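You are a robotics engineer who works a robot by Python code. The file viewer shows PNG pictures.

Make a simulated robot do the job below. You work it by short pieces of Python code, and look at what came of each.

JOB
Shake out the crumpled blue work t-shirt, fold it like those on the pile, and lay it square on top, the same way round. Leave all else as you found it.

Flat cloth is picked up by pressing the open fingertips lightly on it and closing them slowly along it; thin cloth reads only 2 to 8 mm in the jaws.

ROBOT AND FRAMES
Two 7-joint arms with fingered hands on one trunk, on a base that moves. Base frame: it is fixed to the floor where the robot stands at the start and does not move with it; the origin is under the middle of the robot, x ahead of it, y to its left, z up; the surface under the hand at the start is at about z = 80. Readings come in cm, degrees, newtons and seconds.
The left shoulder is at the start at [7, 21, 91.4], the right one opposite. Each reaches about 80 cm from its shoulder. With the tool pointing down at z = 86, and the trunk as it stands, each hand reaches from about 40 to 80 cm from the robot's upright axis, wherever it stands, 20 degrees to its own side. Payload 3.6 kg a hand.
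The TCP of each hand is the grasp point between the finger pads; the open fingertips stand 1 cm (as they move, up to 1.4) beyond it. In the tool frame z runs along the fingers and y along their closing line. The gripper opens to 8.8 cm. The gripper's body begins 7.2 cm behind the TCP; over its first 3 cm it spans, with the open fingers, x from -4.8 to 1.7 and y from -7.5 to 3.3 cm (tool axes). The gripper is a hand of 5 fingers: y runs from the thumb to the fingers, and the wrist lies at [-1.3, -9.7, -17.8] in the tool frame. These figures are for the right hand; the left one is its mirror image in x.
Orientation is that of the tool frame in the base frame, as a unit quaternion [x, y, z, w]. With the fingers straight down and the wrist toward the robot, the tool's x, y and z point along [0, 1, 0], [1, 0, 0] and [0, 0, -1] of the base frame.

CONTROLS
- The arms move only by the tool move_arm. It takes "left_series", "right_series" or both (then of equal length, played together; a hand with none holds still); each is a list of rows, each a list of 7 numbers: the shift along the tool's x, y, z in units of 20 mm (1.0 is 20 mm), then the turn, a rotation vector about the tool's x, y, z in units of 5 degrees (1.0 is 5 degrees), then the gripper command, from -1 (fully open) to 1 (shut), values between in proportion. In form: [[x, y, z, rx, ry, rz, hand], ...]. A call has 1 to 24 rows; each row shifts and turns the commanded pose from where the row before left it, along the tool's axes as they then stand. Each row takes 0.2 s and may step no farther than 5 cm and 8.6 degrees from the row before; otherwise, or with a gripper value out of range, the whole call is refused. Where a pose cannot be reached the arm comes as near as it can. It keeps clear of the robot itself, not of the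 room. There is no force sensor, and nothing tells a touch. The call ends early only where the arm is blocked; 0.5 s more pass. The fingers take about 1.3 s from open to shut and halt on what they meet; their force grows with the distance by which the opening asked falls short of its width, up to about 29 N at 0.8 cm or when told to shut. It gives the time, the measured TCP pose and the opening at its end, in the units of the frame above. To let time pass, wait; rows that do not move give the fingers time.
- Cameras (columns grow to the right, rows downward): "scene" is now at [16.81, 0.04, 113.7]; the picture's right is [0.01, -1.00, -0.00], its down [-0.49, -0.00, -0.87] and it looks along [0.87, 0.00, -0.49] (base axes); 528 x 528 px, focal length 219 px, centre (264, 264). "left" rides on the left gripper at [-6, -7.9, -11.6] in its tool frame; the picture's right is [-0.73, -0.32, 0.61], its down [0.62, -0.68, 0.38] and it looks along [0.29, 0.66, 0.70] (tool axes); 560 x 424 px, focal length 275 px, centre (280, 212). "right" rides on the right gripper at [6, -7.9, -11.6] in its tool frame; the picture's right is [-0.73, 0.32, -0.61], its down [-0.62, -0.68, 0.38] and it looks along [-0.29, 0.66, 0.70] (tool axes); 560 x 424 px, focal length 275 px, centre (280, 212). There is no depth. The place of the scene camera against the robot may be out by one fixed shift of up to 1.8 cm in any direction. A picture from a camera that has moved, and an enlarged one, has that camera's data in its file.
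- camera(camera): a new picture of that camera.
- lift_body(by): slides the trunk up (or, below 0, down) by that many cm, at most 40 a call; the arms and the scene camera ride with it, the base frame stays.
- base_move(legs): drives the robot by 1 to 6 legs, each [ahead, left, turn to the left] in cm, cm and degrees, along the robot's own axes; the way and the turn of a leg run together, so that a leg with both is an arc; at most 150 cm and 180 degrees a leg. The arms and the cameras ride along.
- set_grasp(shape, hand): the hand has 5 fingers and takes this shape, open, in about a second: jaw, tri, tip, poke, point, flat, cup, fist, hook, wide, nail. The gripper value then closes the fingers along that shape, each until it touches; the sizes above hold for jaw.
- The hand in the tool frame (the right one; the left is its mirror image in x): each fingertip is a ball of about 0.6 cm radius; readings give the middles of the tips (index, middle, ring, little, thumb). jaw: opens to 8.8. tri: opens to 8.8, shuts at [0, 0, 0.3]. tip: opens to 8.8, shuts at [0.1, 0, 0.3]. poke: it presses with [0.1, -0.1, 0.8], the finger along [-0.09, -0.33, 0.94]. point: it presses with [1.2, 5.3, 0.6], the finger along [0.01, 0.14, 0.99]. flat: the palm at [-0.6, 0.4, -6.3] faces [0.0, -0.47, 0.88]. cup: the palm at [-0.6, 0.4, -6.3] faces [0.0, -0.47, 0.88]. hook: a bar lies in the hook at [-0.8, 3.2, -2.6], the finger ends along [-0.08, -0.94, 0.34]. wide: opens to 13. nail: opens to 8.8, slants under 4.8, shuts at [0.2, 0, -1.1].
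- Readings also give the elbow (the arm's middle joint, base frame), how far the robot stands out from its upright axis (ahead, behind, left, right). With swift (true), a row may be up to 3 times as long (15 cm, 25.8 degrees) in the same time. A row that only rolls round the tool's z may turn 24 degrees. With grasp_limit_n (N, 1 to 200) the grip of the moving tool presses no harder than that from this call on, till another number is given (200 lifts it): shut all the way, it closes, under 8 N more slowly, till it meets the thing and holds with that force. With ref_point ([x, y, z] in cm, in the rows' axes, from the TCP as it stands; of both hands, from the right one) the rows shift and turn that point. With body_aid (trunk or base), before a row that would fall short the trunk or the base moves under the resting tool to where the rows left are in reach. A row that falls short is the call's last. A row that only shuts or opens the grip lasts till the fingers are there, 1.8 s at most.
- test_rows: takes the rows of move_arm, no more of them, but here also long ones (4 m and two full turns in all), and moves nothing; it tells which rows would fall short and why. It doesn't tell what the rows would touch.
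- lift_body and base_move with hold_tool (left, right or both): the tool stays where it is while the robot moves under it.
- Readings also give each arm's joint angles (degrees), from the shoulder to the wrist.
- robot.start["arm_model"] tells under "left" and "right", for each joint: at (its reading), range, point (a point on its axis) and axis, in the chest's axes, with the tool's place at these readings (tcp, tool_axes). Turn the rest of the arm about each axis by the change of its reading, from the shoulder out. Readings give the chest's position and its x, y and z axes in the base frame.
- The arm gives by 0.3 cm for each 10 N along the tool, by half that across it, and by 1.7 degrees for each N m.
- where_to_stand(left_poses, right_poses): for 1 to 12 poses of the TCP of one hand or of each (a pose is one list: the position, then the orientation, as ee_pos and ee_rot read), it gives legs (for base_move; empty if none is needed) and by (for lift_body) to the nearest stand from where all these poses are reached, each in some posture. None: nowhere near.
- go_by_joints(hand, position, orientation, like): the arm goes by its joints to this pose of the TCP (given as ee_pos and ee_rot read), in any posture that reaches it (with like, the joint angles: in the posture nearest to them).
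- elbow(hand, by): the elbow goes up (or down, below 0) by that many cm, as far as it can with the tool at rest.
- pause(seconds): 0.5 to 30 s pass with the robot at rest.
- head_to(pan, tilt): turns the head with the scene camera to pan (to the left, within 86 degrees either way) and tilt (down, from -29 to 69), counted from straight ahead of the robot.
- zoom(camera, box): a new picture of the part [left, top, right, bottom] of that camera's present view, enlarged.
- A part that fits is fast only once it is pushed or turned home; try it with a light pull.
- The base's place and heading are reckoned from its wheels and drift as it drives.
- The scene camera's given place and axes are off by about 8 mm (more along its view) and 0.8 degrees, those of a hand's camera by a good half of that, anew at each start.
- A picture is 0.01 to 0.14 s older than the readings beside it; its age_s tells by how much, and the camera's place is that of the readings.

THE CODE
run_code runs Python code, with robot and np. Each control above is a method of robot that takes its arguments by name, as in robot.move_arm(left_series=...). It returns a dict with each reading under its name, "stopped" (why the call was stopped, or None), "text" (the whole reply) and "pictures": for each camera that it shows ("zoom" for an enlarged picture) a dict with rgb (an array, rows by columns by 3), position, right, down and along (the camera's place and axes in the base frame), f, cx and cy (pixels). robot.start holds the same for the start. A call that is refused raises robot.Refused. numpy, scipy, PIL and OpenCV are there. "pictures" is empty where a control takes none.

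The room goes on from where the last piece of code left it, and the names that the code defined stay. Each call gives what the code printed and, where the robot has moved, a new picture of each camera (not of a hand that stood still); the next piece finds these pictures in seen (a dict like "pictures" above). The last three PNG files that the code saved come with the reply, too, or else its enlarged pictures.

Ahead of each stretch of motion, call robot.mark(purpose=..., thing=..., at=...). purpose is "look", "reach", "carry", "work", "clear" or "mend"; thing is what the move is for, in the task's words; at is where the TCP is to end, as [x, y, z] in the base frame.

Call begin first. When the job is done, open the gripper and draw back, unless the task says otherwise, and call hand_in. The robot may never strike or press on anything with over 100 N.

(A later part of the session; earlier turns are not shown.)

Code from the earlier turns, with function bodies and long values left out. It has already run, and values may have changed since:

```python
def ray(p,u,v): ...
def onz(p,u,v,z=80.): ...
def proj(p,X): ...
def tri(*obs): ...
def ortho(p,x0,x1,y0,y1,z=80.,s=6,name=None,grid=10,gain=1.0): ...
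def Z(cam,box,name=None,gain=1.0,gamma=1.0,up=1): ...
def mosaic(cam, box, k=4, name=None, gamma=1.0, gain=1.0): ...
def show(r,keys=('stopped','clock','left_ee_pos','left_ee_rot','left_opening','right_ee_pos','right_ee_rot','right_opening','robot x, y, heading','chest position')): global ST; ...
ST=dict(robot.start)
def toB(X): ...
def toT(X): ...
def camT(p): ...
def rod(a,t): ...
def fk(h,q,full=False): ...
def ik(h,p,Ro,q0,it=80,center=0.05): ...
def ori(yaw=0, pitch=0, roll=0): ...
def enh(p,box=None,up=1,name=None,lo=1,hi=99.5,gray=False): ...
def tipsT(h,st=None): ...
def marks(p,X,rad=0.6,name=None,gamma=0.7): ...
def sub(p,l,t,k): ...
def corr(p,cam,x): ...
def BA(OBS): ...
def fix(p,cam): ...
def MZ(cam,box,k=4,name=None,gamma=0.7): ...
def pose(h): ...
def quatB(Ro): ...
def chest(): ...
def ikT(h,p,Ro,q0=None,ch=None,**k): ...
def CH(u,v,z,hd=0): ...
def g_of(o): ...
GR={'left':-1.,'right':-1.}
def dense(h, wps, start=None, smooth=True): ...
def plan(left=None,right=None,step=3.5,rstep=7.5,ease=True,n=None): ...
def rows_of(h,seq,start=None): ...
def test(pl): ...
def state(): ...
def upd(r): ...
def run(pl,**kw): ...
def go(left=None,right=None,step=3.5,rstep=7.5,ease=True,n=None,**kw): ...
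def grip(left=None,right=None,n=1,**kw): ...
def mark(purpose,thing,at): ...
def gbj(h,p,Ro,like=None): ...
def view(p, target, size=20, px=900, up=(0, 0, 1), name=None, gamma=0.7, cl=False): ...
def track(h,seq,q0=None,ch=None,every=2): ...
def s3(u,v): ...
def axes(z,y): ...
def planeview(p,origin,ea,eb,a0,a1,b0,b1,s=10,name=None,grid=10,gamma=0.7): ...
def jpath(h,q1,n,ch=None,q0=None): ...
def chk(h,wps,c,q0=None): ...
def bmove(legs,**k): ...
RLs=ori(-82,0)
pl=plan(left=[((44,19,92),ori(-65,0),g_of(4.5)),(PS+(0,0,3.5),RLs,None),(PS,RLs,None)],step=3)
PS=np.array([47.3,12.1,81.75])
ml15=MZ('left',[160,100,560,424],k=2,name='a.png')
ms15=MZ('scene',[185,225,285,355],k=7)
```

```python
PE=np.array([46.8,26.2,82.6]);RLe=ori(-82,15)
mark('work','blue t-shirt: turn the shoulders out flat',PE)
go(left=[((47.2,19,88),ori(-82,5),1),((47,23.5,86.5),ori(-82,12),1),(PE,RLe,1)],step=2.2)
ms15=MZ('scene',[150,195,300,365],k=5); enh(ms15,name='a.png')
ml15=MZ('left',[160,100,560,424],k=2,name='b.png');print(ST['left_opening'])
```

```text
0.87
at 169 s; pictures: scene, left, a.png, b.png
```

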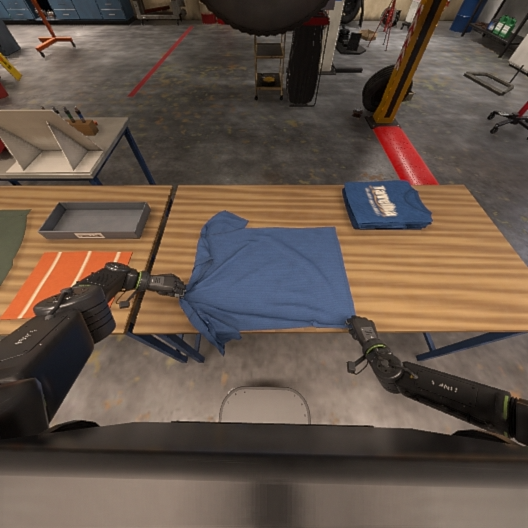

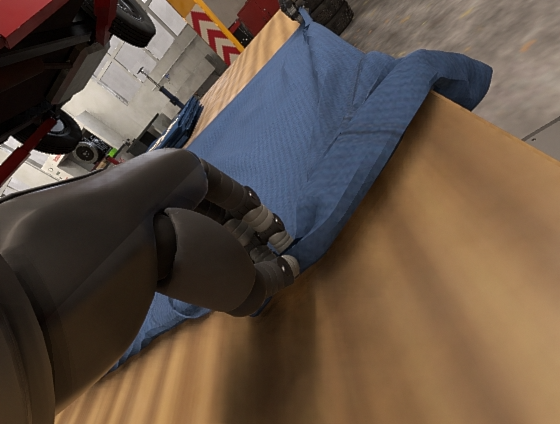

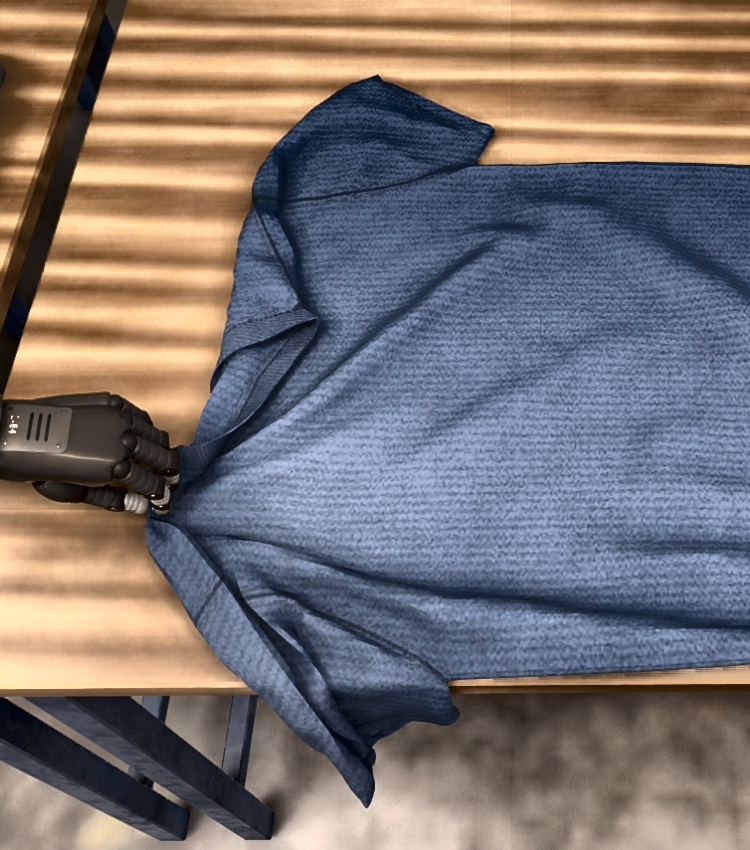

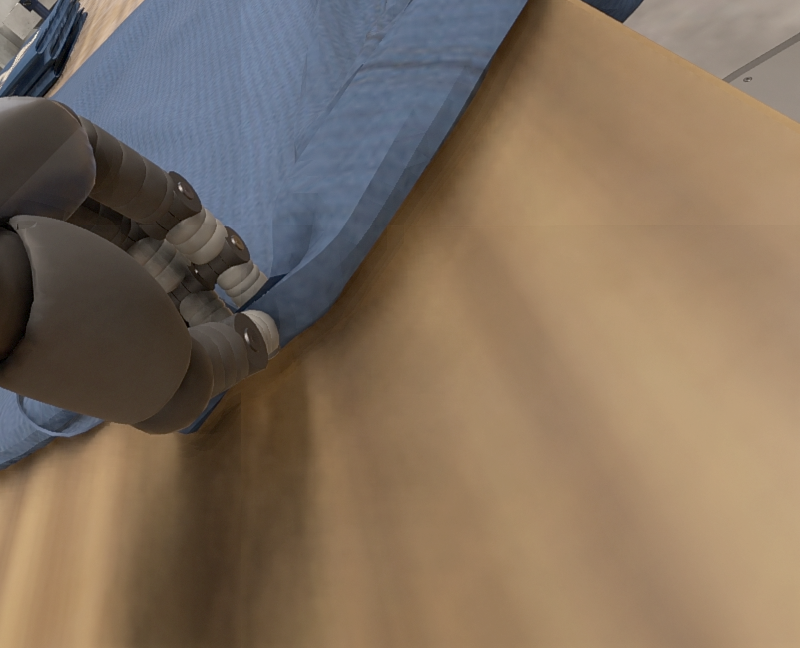

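```python
RLs=ori(-70,0)
seq=[(PE+(0,.4,-.2),RLe,0.7),(PE+(0,1,-.4),RLe,0.35),(PE+(0,2,-.5),RLe,0.3),(PE+(0,3.5,-.4),RLe,0.3),(PE+(0.2,5,1.2),RLe,0.3)]
mark('clear','shoulder of the blue t-shirt',(60,26,90))
run({'left':seq})
pl=plan(left=[((51,31,88),ori(-78,10),0.2),((60,26,90),RLs,g_of(3.5))],step=3);t=test(pl);run(pl);state()
ms16=MZ('scene',[150,195,300,365],k=5); ortho(ms16,25,100,-10,42,z=81,s=14,name='a.png',gain=1.4,grid=5)
ml16=MZ('left',[160,100,560,424],k=3);enh(ml16,name='b.png')
```

```text
left off by [-0.31 -4.76 -1.26]
test: 8 rows; left hand would fall short: row 7 (row 7: the arm is stretched; short by 2.9 cm and 3.0 degrees; the last pose is in reach with the trunk moved by -15.0 cm; with body_aid the robot looks for a place from which the rows are in reach)
left fingertips at the last pose, as now bent (base frame): [[54.4, 35.2, 89.8], [55.7, 36.0, 89.7], [56.8, 36.6, 90.1], [58.0, 37.1, 91.1], [53.4, 37.8, 89.8]]
left off by [-3.16  2.5  -0.19]
left [56.84 28.5  89.81] z [ 0.02 -0.05 -1.  ] y [ 0.3  -0.95  0.05] open 3.31 q [57, 25, -81, 6, 136, -70, -113] elbow [ 32.26  26.72 121.39]
right [ 36.54 -32.34  82.23] z [ 0.35  0.03 -0.94] y [0.93 0.08 0.35] open 0.27 q [3, 56, -68, 96, -57, -41, 120] elbow [  9.2  -49.95 117.15]
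chest [  0.54  -5.08 136.34] hd -0.2 t 171.7
at 172 s; pictures: scene, left, a.png, b.png
```

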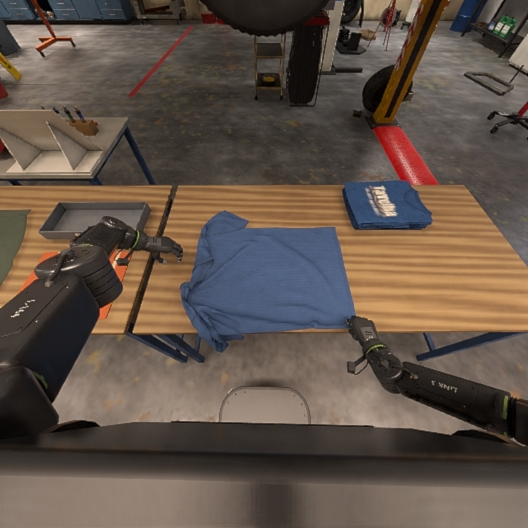

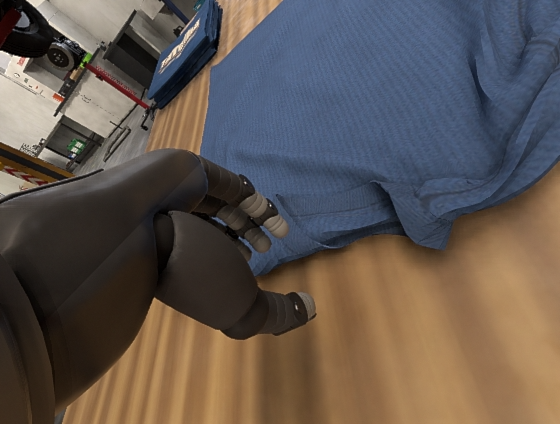

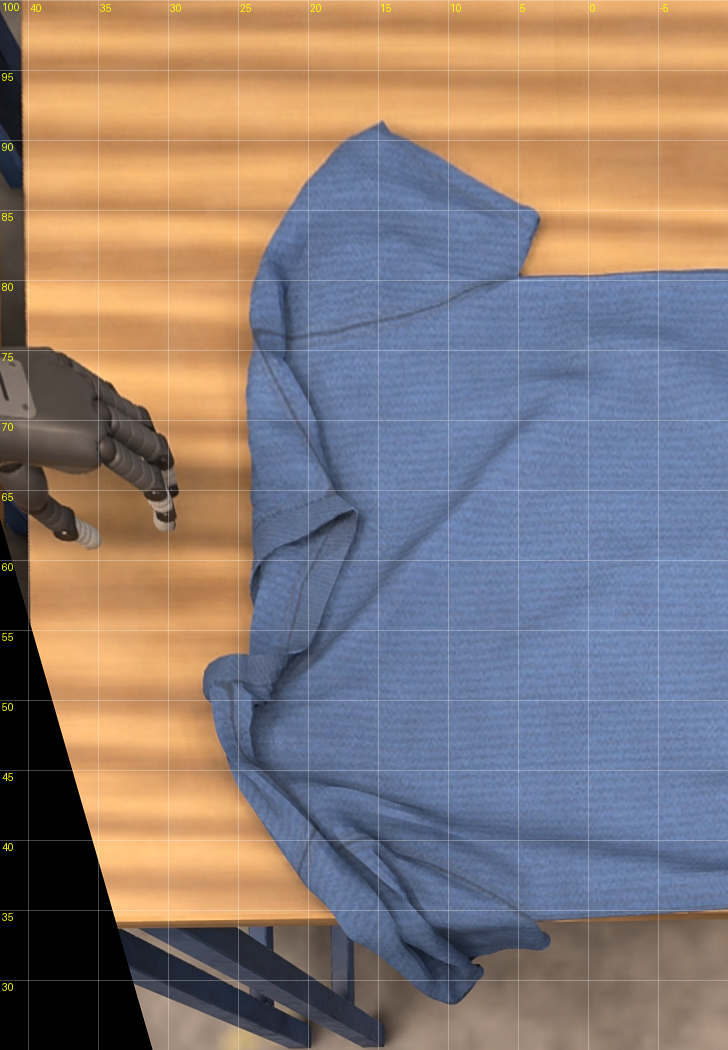

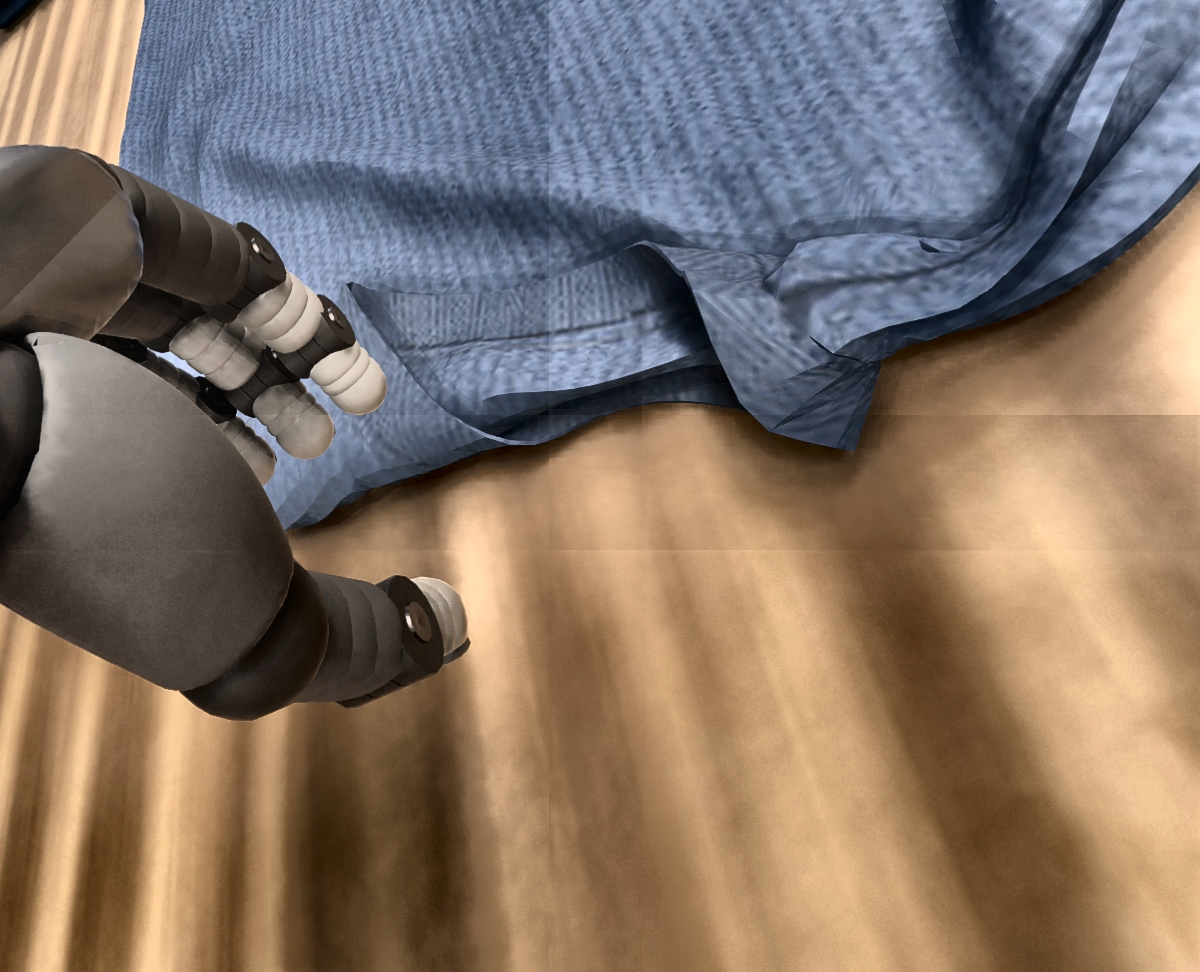

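```python
def o2px(p,u,v,z): return proj(p,np.array([u,v,z]))
print(tri((ml16,349,284),(ms16,*o2px(ms16,63.5,16.5,81))))
print(tri((ml16,640,242),(ms16,*o2px(ms16,53.5,20.3,81))))
mark('reach','collar of the blue t-shirt',(63.3,17.6,81.7))
upd(robot.lift_body(by=-19,hold_tool='both'));state()
def safe(pl,**kw):
    t=test_q(pl)
    if t: return run(pl,**kw)
    return False
def test_q(pl):
    N=len(next(iter(pl.values())));k=int(np.ceil(N/24));idx=list(range(N-1,-1,-k))[::-1]
    r=robot.test_rows(**{h+'_series':rows_of(h,[s[i] for i in idx]) for h,s in pl.items()})
    ok='every row is in reach' in r['text']
    if not ok: print('NOT RUN:',N,r['text'][:500])
    return ok
RLs=ori(-80,0);PS=np.array([63.2,17.6,81.65])
chk('left',[(PS,RLs),((65,31,83),ori(-80,10)),((65,31,83),ori(-60,10))],chest())
```

```text
(array([62.71, 16.18, 82.18]), [0.0, 0.0])
(array([52.81, 19.99, 82.01]), [0.14, 0.14])
left [56.84 28.48 89.8 ] z [ 0.02 -0.05 -1.  ] y [ 0.3  -0.95  0.05] open 3.31 q [58, 23, -82, 1, 137, -72, -114] elbow [ 32.08  25.39 120.8 ]
right [ 36.72 -32.44  82.17] z [ 0.35  0.03 -0.94] y [0.93 0.08 0.35] open 0.27 q [3, 57, -68, 97, -57, -41, 119] elbow [  9.26 -50.32 117.09]
chest [  0.53  -5.14 136.11] hd -0.2 t 172.4
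l [63.2  17.6  81.65] [  54.   10.  -75.    2.  126.  -61. -113.] 7.4 2.3
l (65, 31, 83) [  55.   22.  -65.    2.  126.  -74. -123.] 12.2 4.2
l (65, 31, 83) [  52.   21.  -54.    2.  124.  -62. -114.] 9.7 1.5
at 172 s; pictures: scene
```

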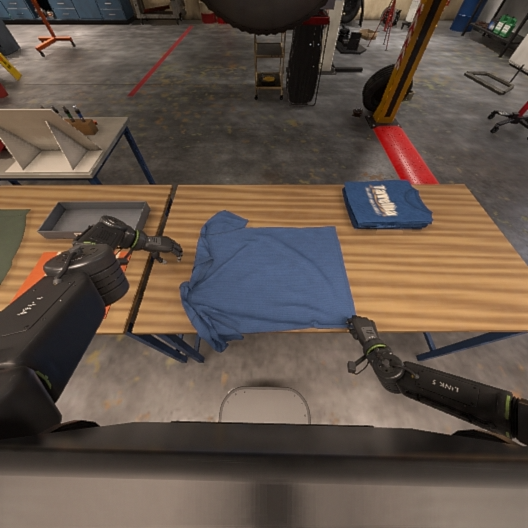

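```python
print(ST['text'][-400:])
c=CH(.5,-5,117)
chk('left',[(PS,RLs),((65,31,83),ori(-80,10)),((65,31,83),ori(-60,10))],c,[58,40,-90,60,120,-50,-80])
chk('right',[pose('right')],c)
if safe(plan(left=[((54.5,20,92),ori(-72,0),None)],step=3)):
    r=upd(robot.lift_body(by=-20,hold_tool='both'));state();print(r['text'][-200:])
```

```text
8], [0.04, -0.39, 0.12]]
right_joint angles: [3.5, 57.0, -68.5, 97.5, -57.0, -41.2, 119.6]
right_elbow: [18.44, -47.73, 117.09]
trunk travel left (down, up): [-89.6, 4.4]
robot x, y, heading: [1.39, -5.1, 10.5]
stands out: [62.0, 26.7, 50.4, 52.6]
chest position: [1.47, -4.95, 136.11]
chest axes: [[0.9833, 0.1818, -0.0025], [-0.1818, 0.9833, 0.0005], [0.0025, 0.0, 1.0]]
head pan, tilt: [0.0, 58.0]
l [63.2  17.6  81.65] [ 68.  25. -71.  30. 110. -71. -87.] 0.0 0.0
l (65, 31, 83) [  72.   25.  -62.    2.  114.  -81. -112.] 2.8 8.7
l (65, 31, 83) [  70.   26.  -48.    2.  106.  -75. -100.] 1.6 0.4
r [ 36.72 -32.44  82.17] [  5.  84. -60. 137. -29. -51. 102.] 0.0 0.0
NOT RUN: 5 left hand would fall short: row 1, 2, 3, 4, 5 (row 1: joint 4 at its end (1 is at the shoulder); short by 1.0 cm and 0.0 degrees; another posture of the arm reaches the last pose; with body_aid the robot looks for a place from which the rows are in reach)
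left fingertips at the last pose, as now bent (base frame): [[50.4, 27.4, 91.9], [51.8, 28.1, 91.8], [52.9, 28.8, 92.2], [54.1, 29.2, 93.2], [48.6, 31.9, 91.9]]
at 172 s; pictures: scene
```

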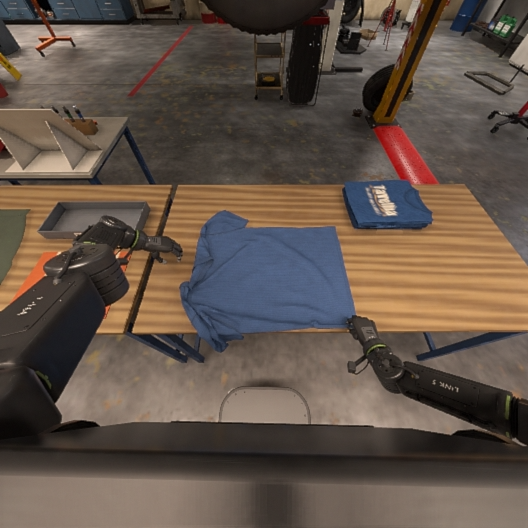

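```python
r=gbj('left',(56,20,92),ori(-62,0),like=[65,40,-95,65,115,-40,-70]);state()
r=upd(robot.lift_body(by=-20,hold_tool='both'));state()
for o_ in(ori(-62,0),ori(-50,0)): chk('left',[(PS,o_),((65,31,83),ori(-45,10))],chest())
```

```text
ik (array([ 44.53,  42.31, -60.33,  63.38,  96.45, -49.94, -62.16]), np.float64(3.6230712748823524e-14), np.float64(2.163464860081411e-14))
left [55.85 19.99 91.85] z [-0.    0.01 -1.  ] y [ 0.47 -0.88 -0.01] open 3.32 q [43, 42, -57, 64, 93, -51, -60] elbow [ 25.39  34.57 119.23]
right [ 36.69 -32.39  82.19] z [ 0.35  0.03 -0.94] y [0.93 0.08 0.35] open 0.27 q [3, 57, -68, 97, -56, -41, 119] elbow [  9.49 -50.28 117.1 ]
chest [  0.52  -5.12 136.03] hd -0.2 t 174.2
left [56.09 19.99 92.06] z [-0. -0. -1.] y [ 0.47 -0.88  0.  ] open 3.32 q [58, 54, -54, 86, 94, -67, -39] elbow [ 25.14  39.61 107.33]
right [ 36.66 -32.24  82.3 ] z [ 0.34  0.03 -0.94] y [0.94 0.08 0.34] open 0.27 q [10, 85, -64, 139, -27, -51, 101] elbow [  9.21 -56.73 111.14]
chest [  0.46  -5.09 116.17] hd -0.2 t 177.6
l [63.2  17.6  81.65] [ 60.  35. -63.  53.  96. -60. -58.] 0.0 0.0
l (65, 31, 83) [ 56.  41. -46.  40. 102. -59. -69.] 0.0 0.0
l [63.2  17.6  81.65] [ 58.  38. -62.  62.  88. -53. -39.] 0.0 0.0
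l (65, 31, 83) [ 56.  41. -45.  40. 102. -59. -68.] 0.0 0.0
at 178 s; pictures: scene, left
```

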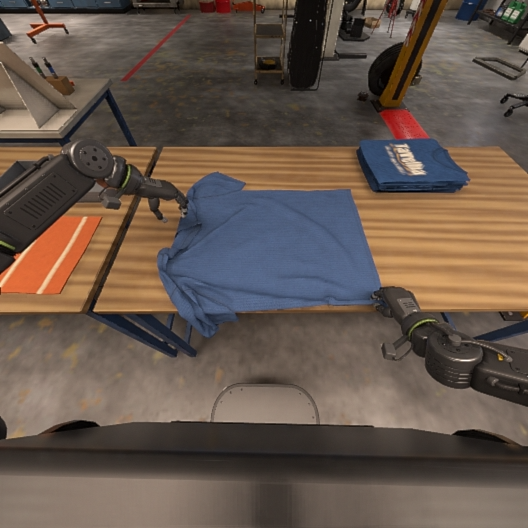

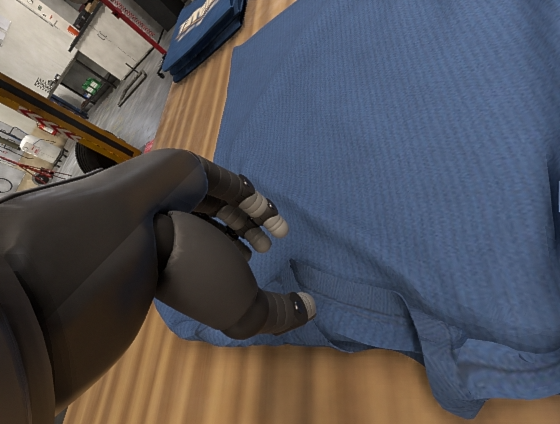

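```python
ml17=MZ('left',[260,220,420,340],k=4)
print(tri((ml16,349,284),(ms16,*o2px(ms16,63.5,16.5,81)),(ml17,(291-260)*4,(261-220)*4)))
RLs=ori(-62,0);PS=np.array([62.2,17.3,81.75])
pl=plan(left=[(PS+(-1,.3,4),RLs,None),(PS,RLs,None)],step=2.5)
pl['left']+=[(PS,RLs,g) for g in(0.25,0.5,0.75,1,1)]
if safe(pl,grasp_limit_n=14):
    print(ST['left_opening'],ST['left_fingertips'])
    mark('work','blue t-shirt: turn the collar out flat',(63.5,22,87.5))
    safe(plan(left=[(PS+(0.2,1,3),RLs,1),((63,22,87.5),ori(-58,3),1)],step=2.2));state()
    ml15=MZ('left',[160,100,560,424],k=2,name='a.png')
    ms15=MZ('scene',[140,160,280,340],k=5); enh(ms15,name='b.png')
```

```text
(array([62.74, 16.2 , 82.18]), [0.03, 0.03, 0.06])
0.02 [[-0.53, 0.56, 0.5], [1.0, 0.3, 0.48], [2.31, -0.12, 0.07], [3.56, 0.0, -1.19], [0.09, -0.76, 0.4]]
left [63.04 22.14 87.41] z [ 0.03 -0.05 -1.  ] y [ 0.53 -0.85  0.05] open 0.02 q [58, 42, -51, 60, 93, -65, -53] elbow [ 29.17  34.71 105.06]
right [ 36.7  -32.31  82.21] z [ 0.35  0.03 -0.94] y [0.93 0.08 0.35] open 0.27 q [10, 84, -64, 138, -28, -51, 101] elbow [  9.08 -56.55 111.42]
chest [  0.48  -5.1  116.19] hd -0.2 t 182.9
at 183 s; pictures: scene, left, a.png, b.png
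```

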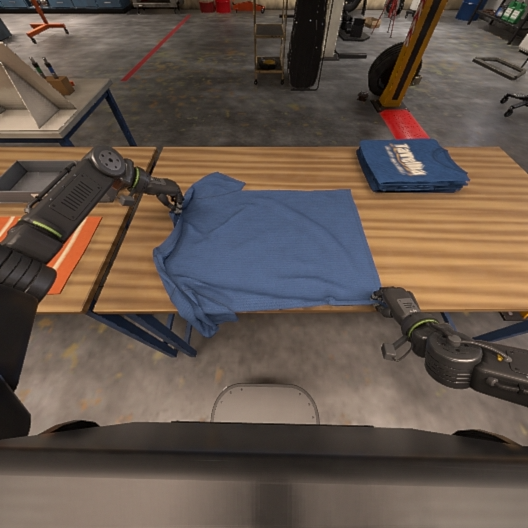

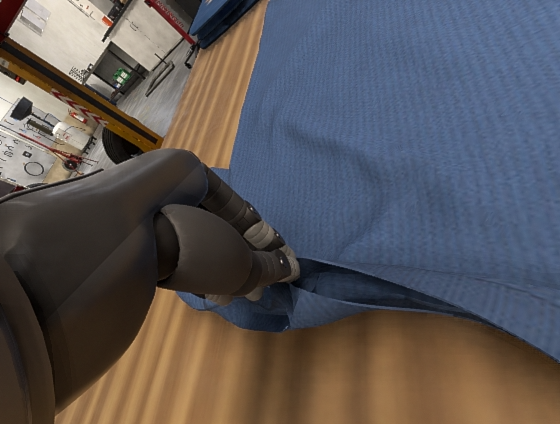

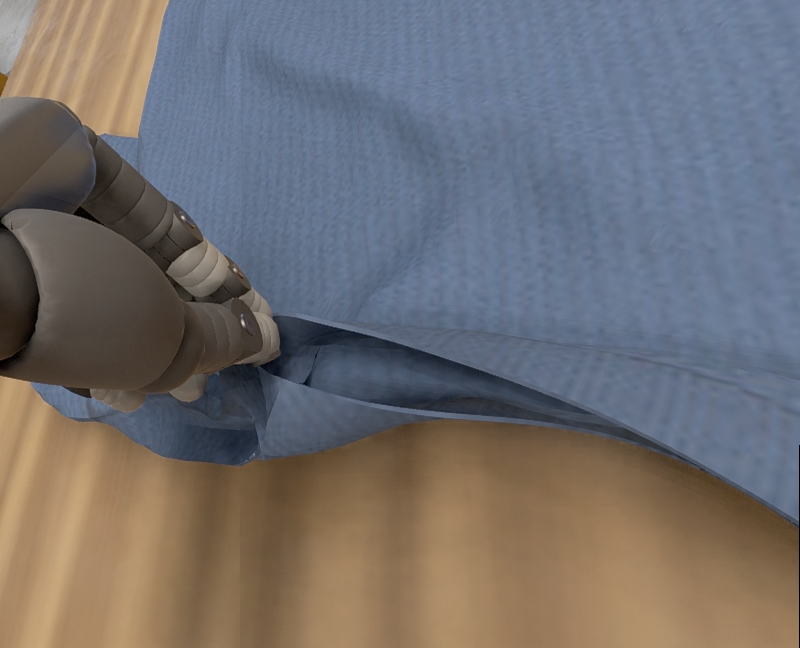

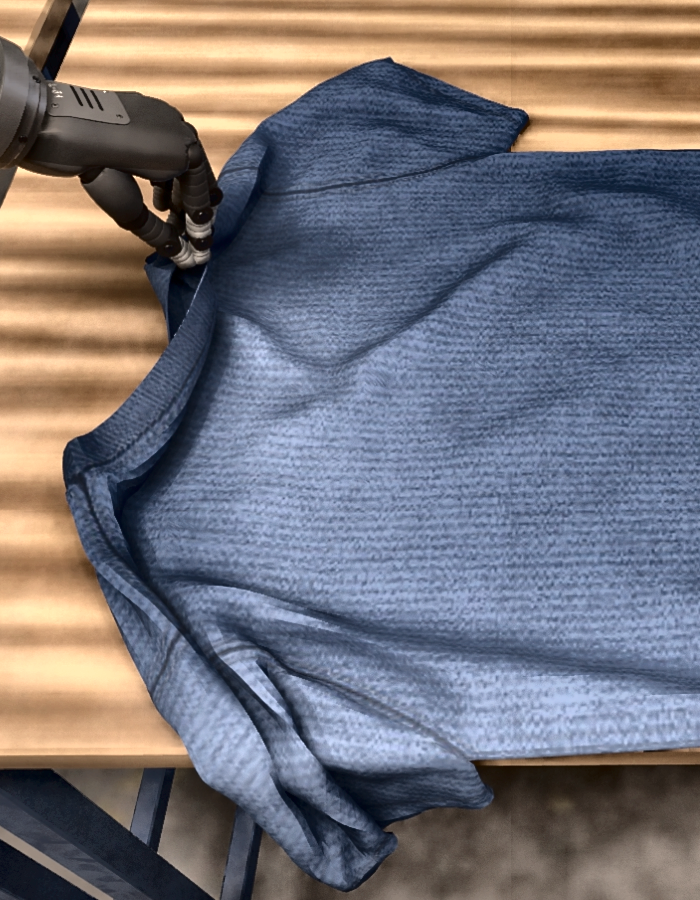

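```python
PE=np.array([65.3,31,82.3]);RLe=ori(-48,12)
mark('work','blue t-shirt: turn the collar out flat',PE)
pl=plan(left=[((64.3,27,87),ori(-52,8),1),(PE,RLe,1)],step=2.2)
pl['left']+=[(PE+(0,.3,0),RLe,0.7),(PE+(-.3,1,0),RLe,0.4),(PE+(-.8,2.3,.6),RLe,0.3)]
if safe(pl):
    mark('clear','collar of the blue t-shirt',(42,33,95))
    safe(plan(left=[((62,34,87),ori(-45,8),0.2),((42,33,95),ori(-40,10),g_of(5))],step=3.5));state()
    ms18=MZ('scene',[130,160,400,350],k=4); ortho(ms18,22,100,-42,42,z=81,s=13,name='a.png',gain=1.4,grid=5)
    ms18b=MZ('scene',[140,240,260,350],k=8); enh(ms18b,name='b.png')
```

```text
left [42.01 33.05 95.2 ] z [ 0.13 -0.11 -0.99] y [ 0.76 -0.63  0.17] open 4.94 q [31, 104, -50, 115, 132, -30, -52] elbow [  5.92  46.15 121.58]
right [ 36.79 -32.23  82.16] z [ 0.35  0.03 -0.94] y [0.93 0.08 0.35] open 0.27 q [10, 85, -64, 139, -27, -51, 101] elbow [  9.23 -56.49 110.69]
chest [  0.34  -5.05 116.  ] hd -0.2 t 188.9
at 189 s; pictures: scene, left, a.png, b.png
```

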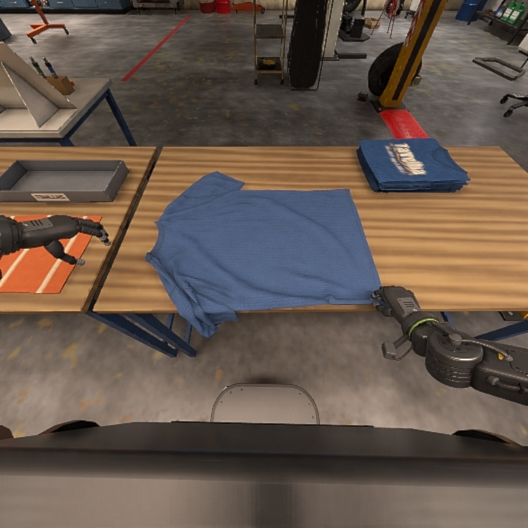

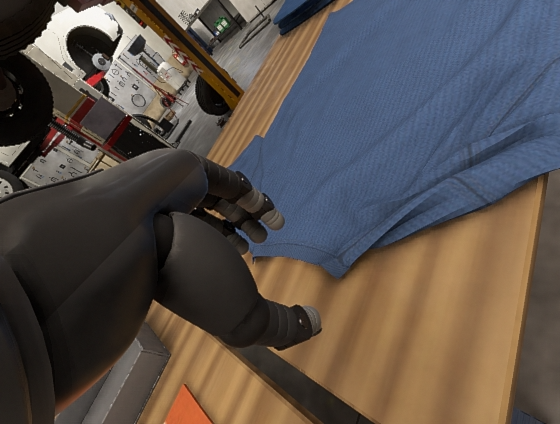

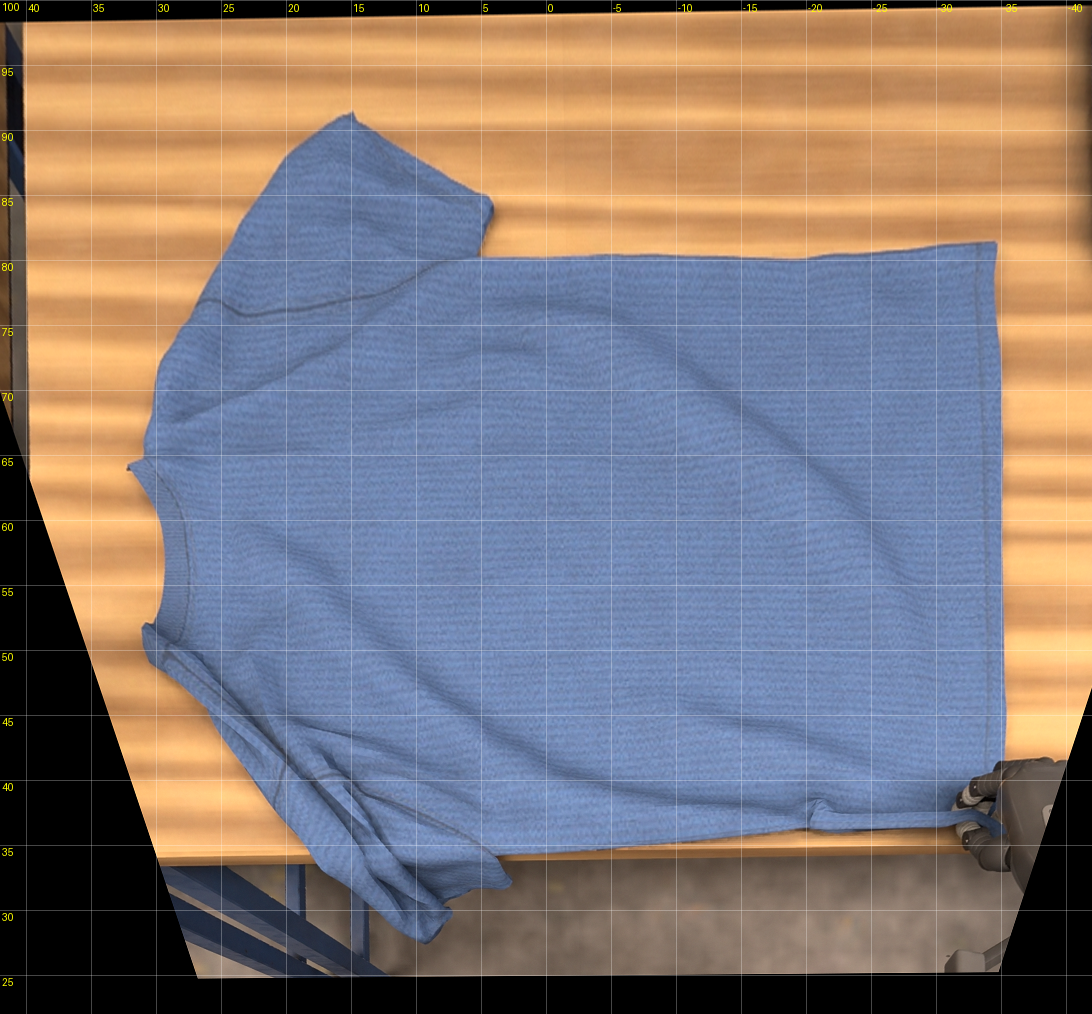

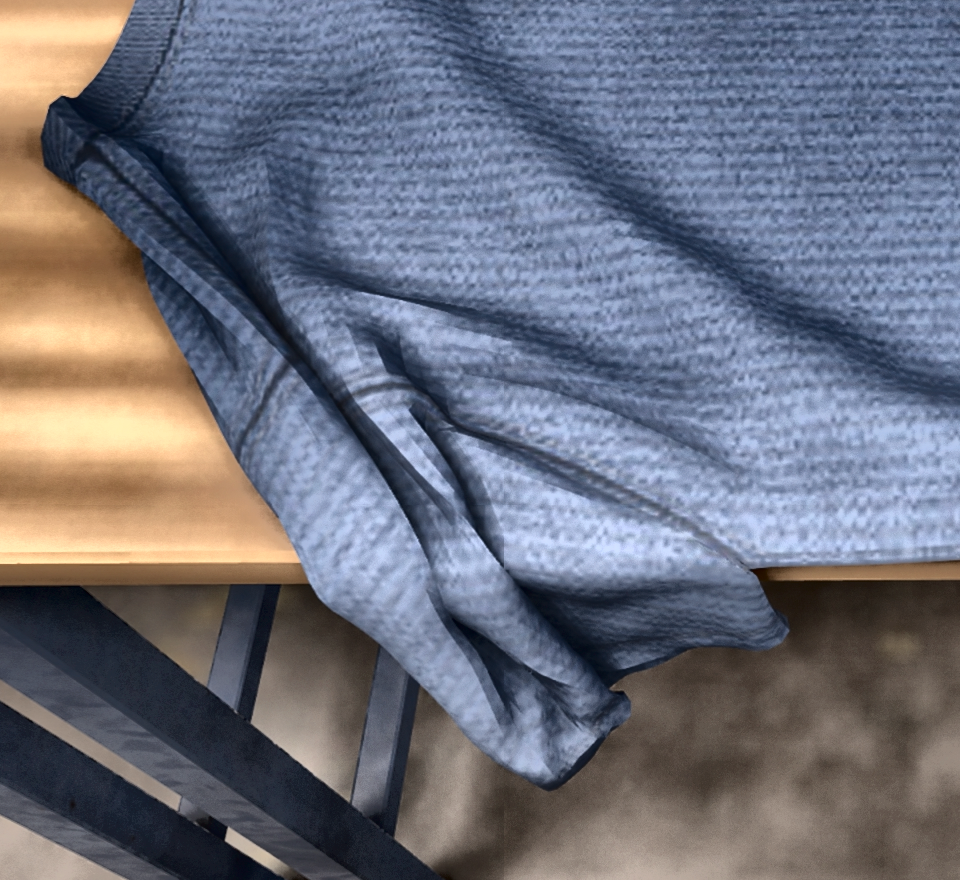

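```python
ml18=MZ('left',[400,90,560,220],k=6); enh(ml18,name='a.png')
RLs=ori(-46,0);PS=np.array([40.8,20.5,81.9])
mark('reach','near shoulder of the blue t-shirt',PS)
safe(plan(left=[(PS+(-.5,1,5.5),RLs,g_of(4))],step=3));state()
ml19=MZ('left',[240,130,560,380],k=3); vl19=view(ml19,PS,18,px=900,name='b.png',cl=True)
```

```text
left [40.4  21.56 87.23] z [ 0. -0. -1.] y [ 0.7  -0.72  0.  ] open 3.97 q [16, 83, -35, 126, 76, -41, -6] elbow [ 11.04  45.95 111.39]
right [ 36.75 -32.26  82.16] z [ 0.35  0.03 -0.94] y [0.93 0.08 0.35] open 0.27 q [10, 85, -64, 139, -27, -51, 101] elbow [  9.23 -56.49 110.69]
chest [  0.35  -5.08 116.  ] hd -0.2 t 190.7
at 191 s; pictures: scene, left, a.png, b.png
```

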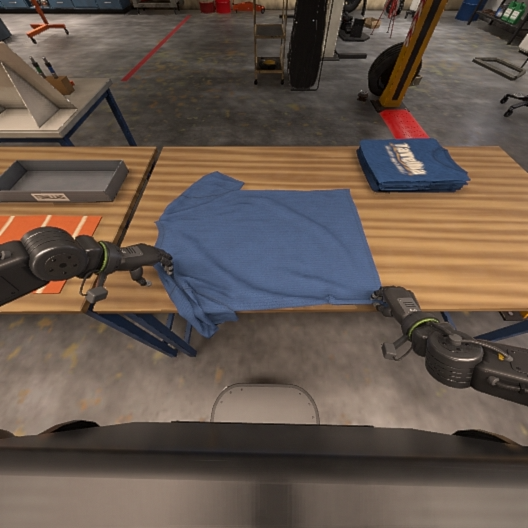

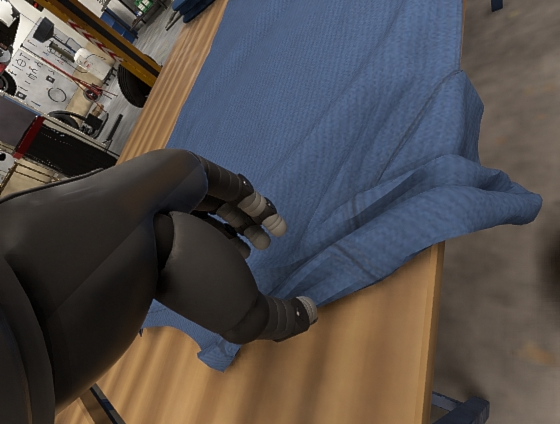

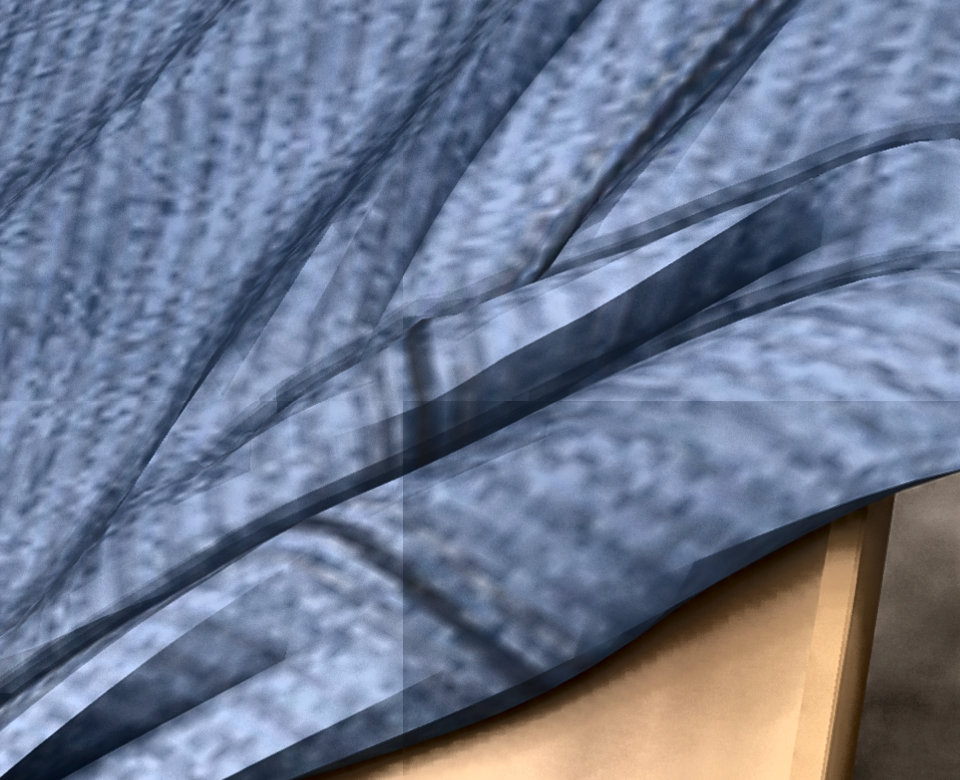

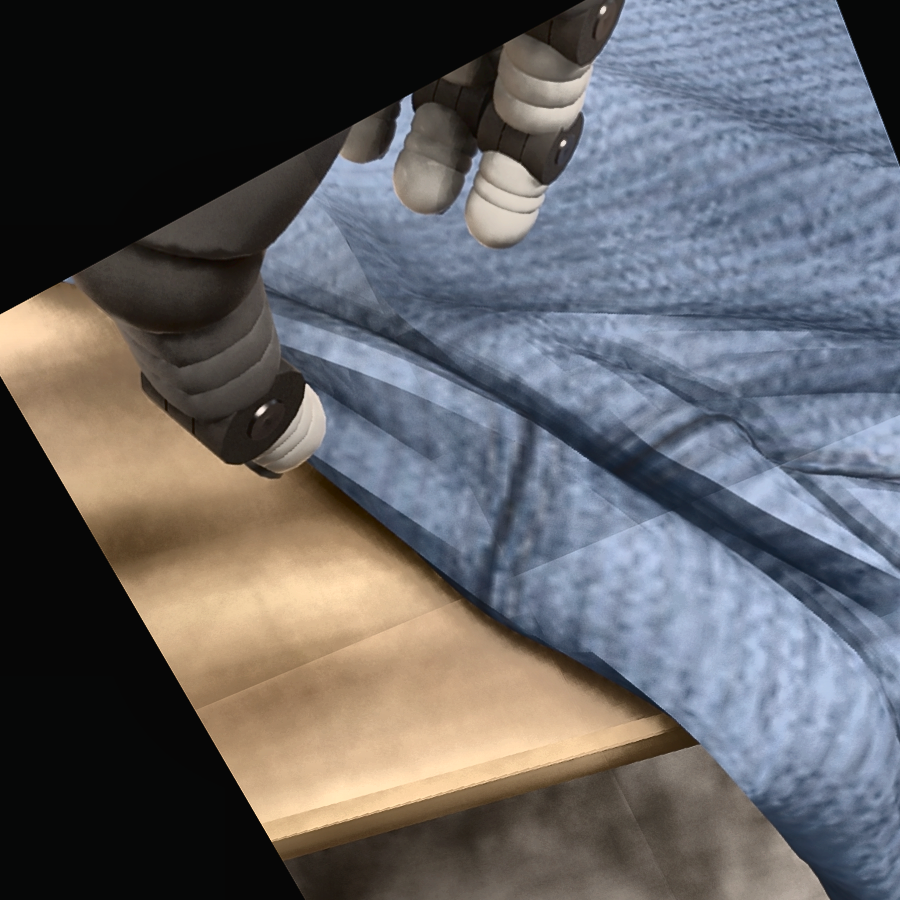

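```python
print(tri((ml18,305,520),(vl19,532,420),(ms18b,293,362)))
print(tri((ml18,420,320),(vl19,715,415),(ms18b,405,382)))
print(tri((ml18,425,440),(vl19,650,455),(ms18b,355,395)))
print(tri((ml18,550,680),(vl19,490,595),(ms18b,240,445)))
for uv in [(400,335),(300,300),(620,480),(760,565)]: print(onz(vl19,*uv,82.3))
print(tipsT('left')-pose('left')[0])
```

```text
(array([40.39, 19.05, 82.78]), [0.14, 0.18, 0.04])
(array([39.75, 15.4 , 82.61]), [0.15, 0.15, 0.02])
(array([39.46, 17.02, 82.09]), [0.29, 0.29, 0.09])
(array([37.7 , 20.66, 81.36]), [0.47, 0.22, 0.33])
[43.56 20.9  82.3 ]
[45.   22.78 82.3 ]
[39.13 17.55 82.3 ]
[36.82 15.65 82.3 ]
[[ 1.41 -2.11 -0.32]
 [ 2.52 -1.26 -0.36]
 [ 3.46 -0.4  -0.08]
 [ 4.57  0.32  1.05]
 [-1.77  1.98 -0.24]]
at 191 s; pictures: none, as the robot has not moved
```

```python
RLs=ori(-50,0);PS=np.array([41.4,20.3,82.05])
pl=plan(left=[(PS+(0,0,2),RLs,g_of(2.7)),(PS,RLs,None)],step=2.2)
pl['left']+=[(PS,RLs,g) for g in(0.4,0.6,0.8,1,1)]
if safe(pl,grasp_limit_n=14):
    print(ST['left_opening'],ST['left_fingertips'])
    mark('work','blue t-shirt: unroll the near shoulder',(38.2,26.5,84))
    safe(plan(left=[(PS+(-.3,1,3),ori(-42,0),1),((39.3,24.5,86),ori(-25,0),1),((38.2,26.5,84),ori(-10,0),1)],step=2.2));state()
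    ml15=MZ('left',[160,60,560,424],k=2,name='a.png')
    ms18b=MZ('scene',[130,220,260,350],k=7); enh(ms18b,name='b.png')
```

```text
0.43 [[-0.6, 0.79, 0.25], [0.9, 0.69, 0.33], [2.33, 0.26, 0.02], [3.62, 0.53, -0.98], [-0.14, -0.38, 0.02]]
left [38.19 26.41 84.12] z [-0.    0.01 -1.  ] y [ 0.98 -0.17 -0.01] open 0.26 q [10, 92, -44, 133, 31, -40, 60] elbow [  9.69  46.77 115.63]
right [ 36.76 -32.26  82.16] z [ 0.35  0.03 -0.94] y [0.93 0.08 0.35] open 0.27 q [10, 84, -64, 139, -27, -51, 101] elbow [  9.23 -56.49 110.69]
chest [  0.51  -4.97 116.04] hd -0.2 t 196.7
at 197 s; pictures: scene, left, a.png, b.png
```

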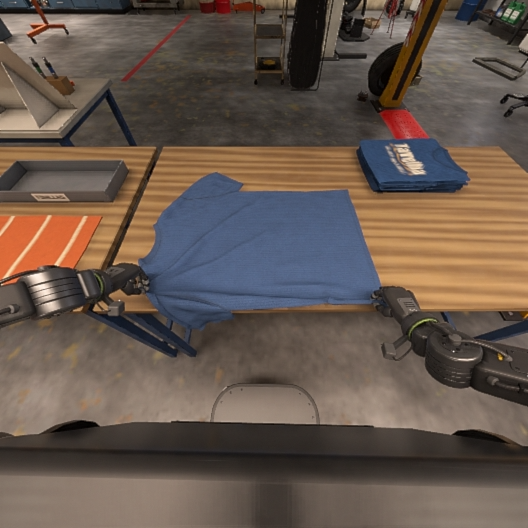

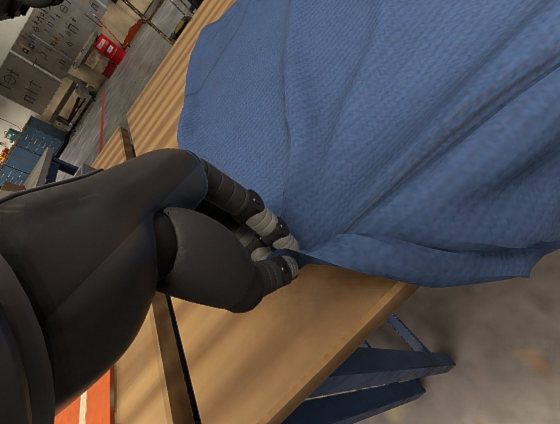

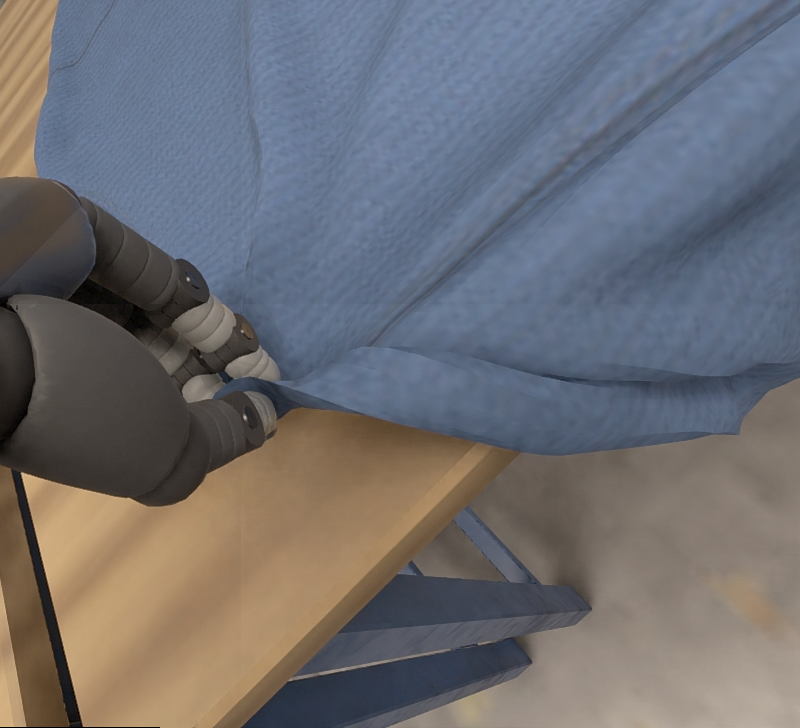

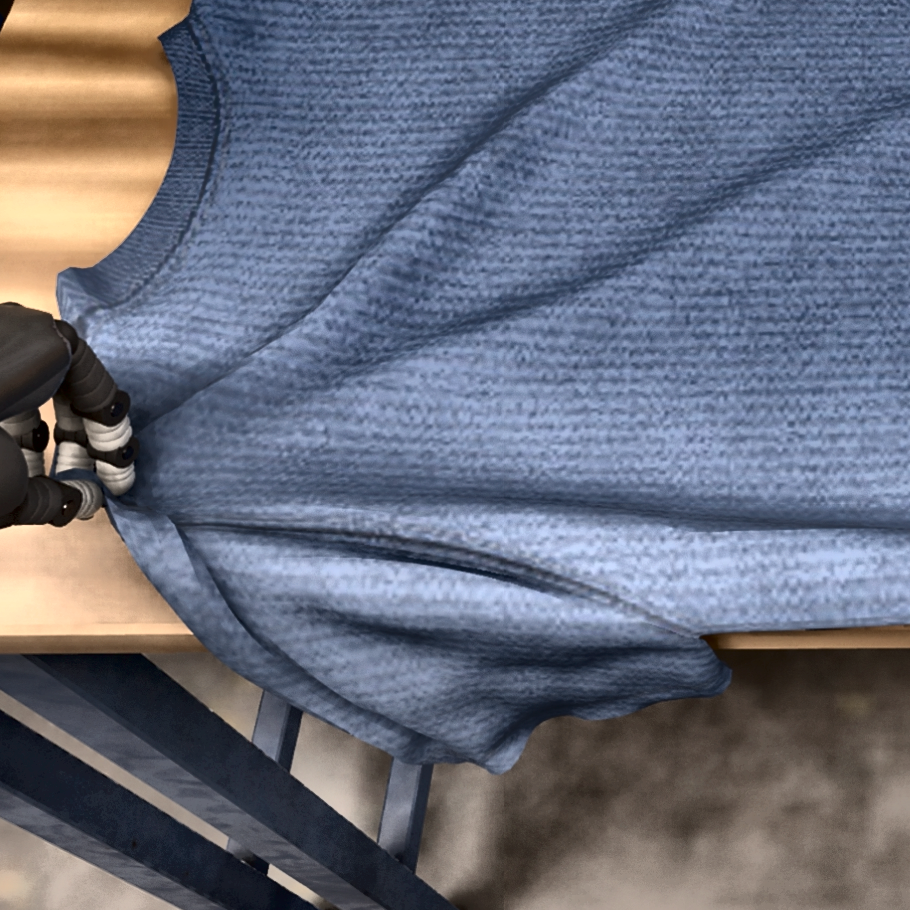

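```python
ms20=MZ('scene',[130,160,400,350],k=4); ortho(ms20,22,100,-42,42,z=81,s=13,name='a.png',gain=1.4,grid=5)
mr20=MZ('right',[0,0,400,424],k=2,name='b.png')
```

```text
at 197 s; pictures: a.png, b.png
```

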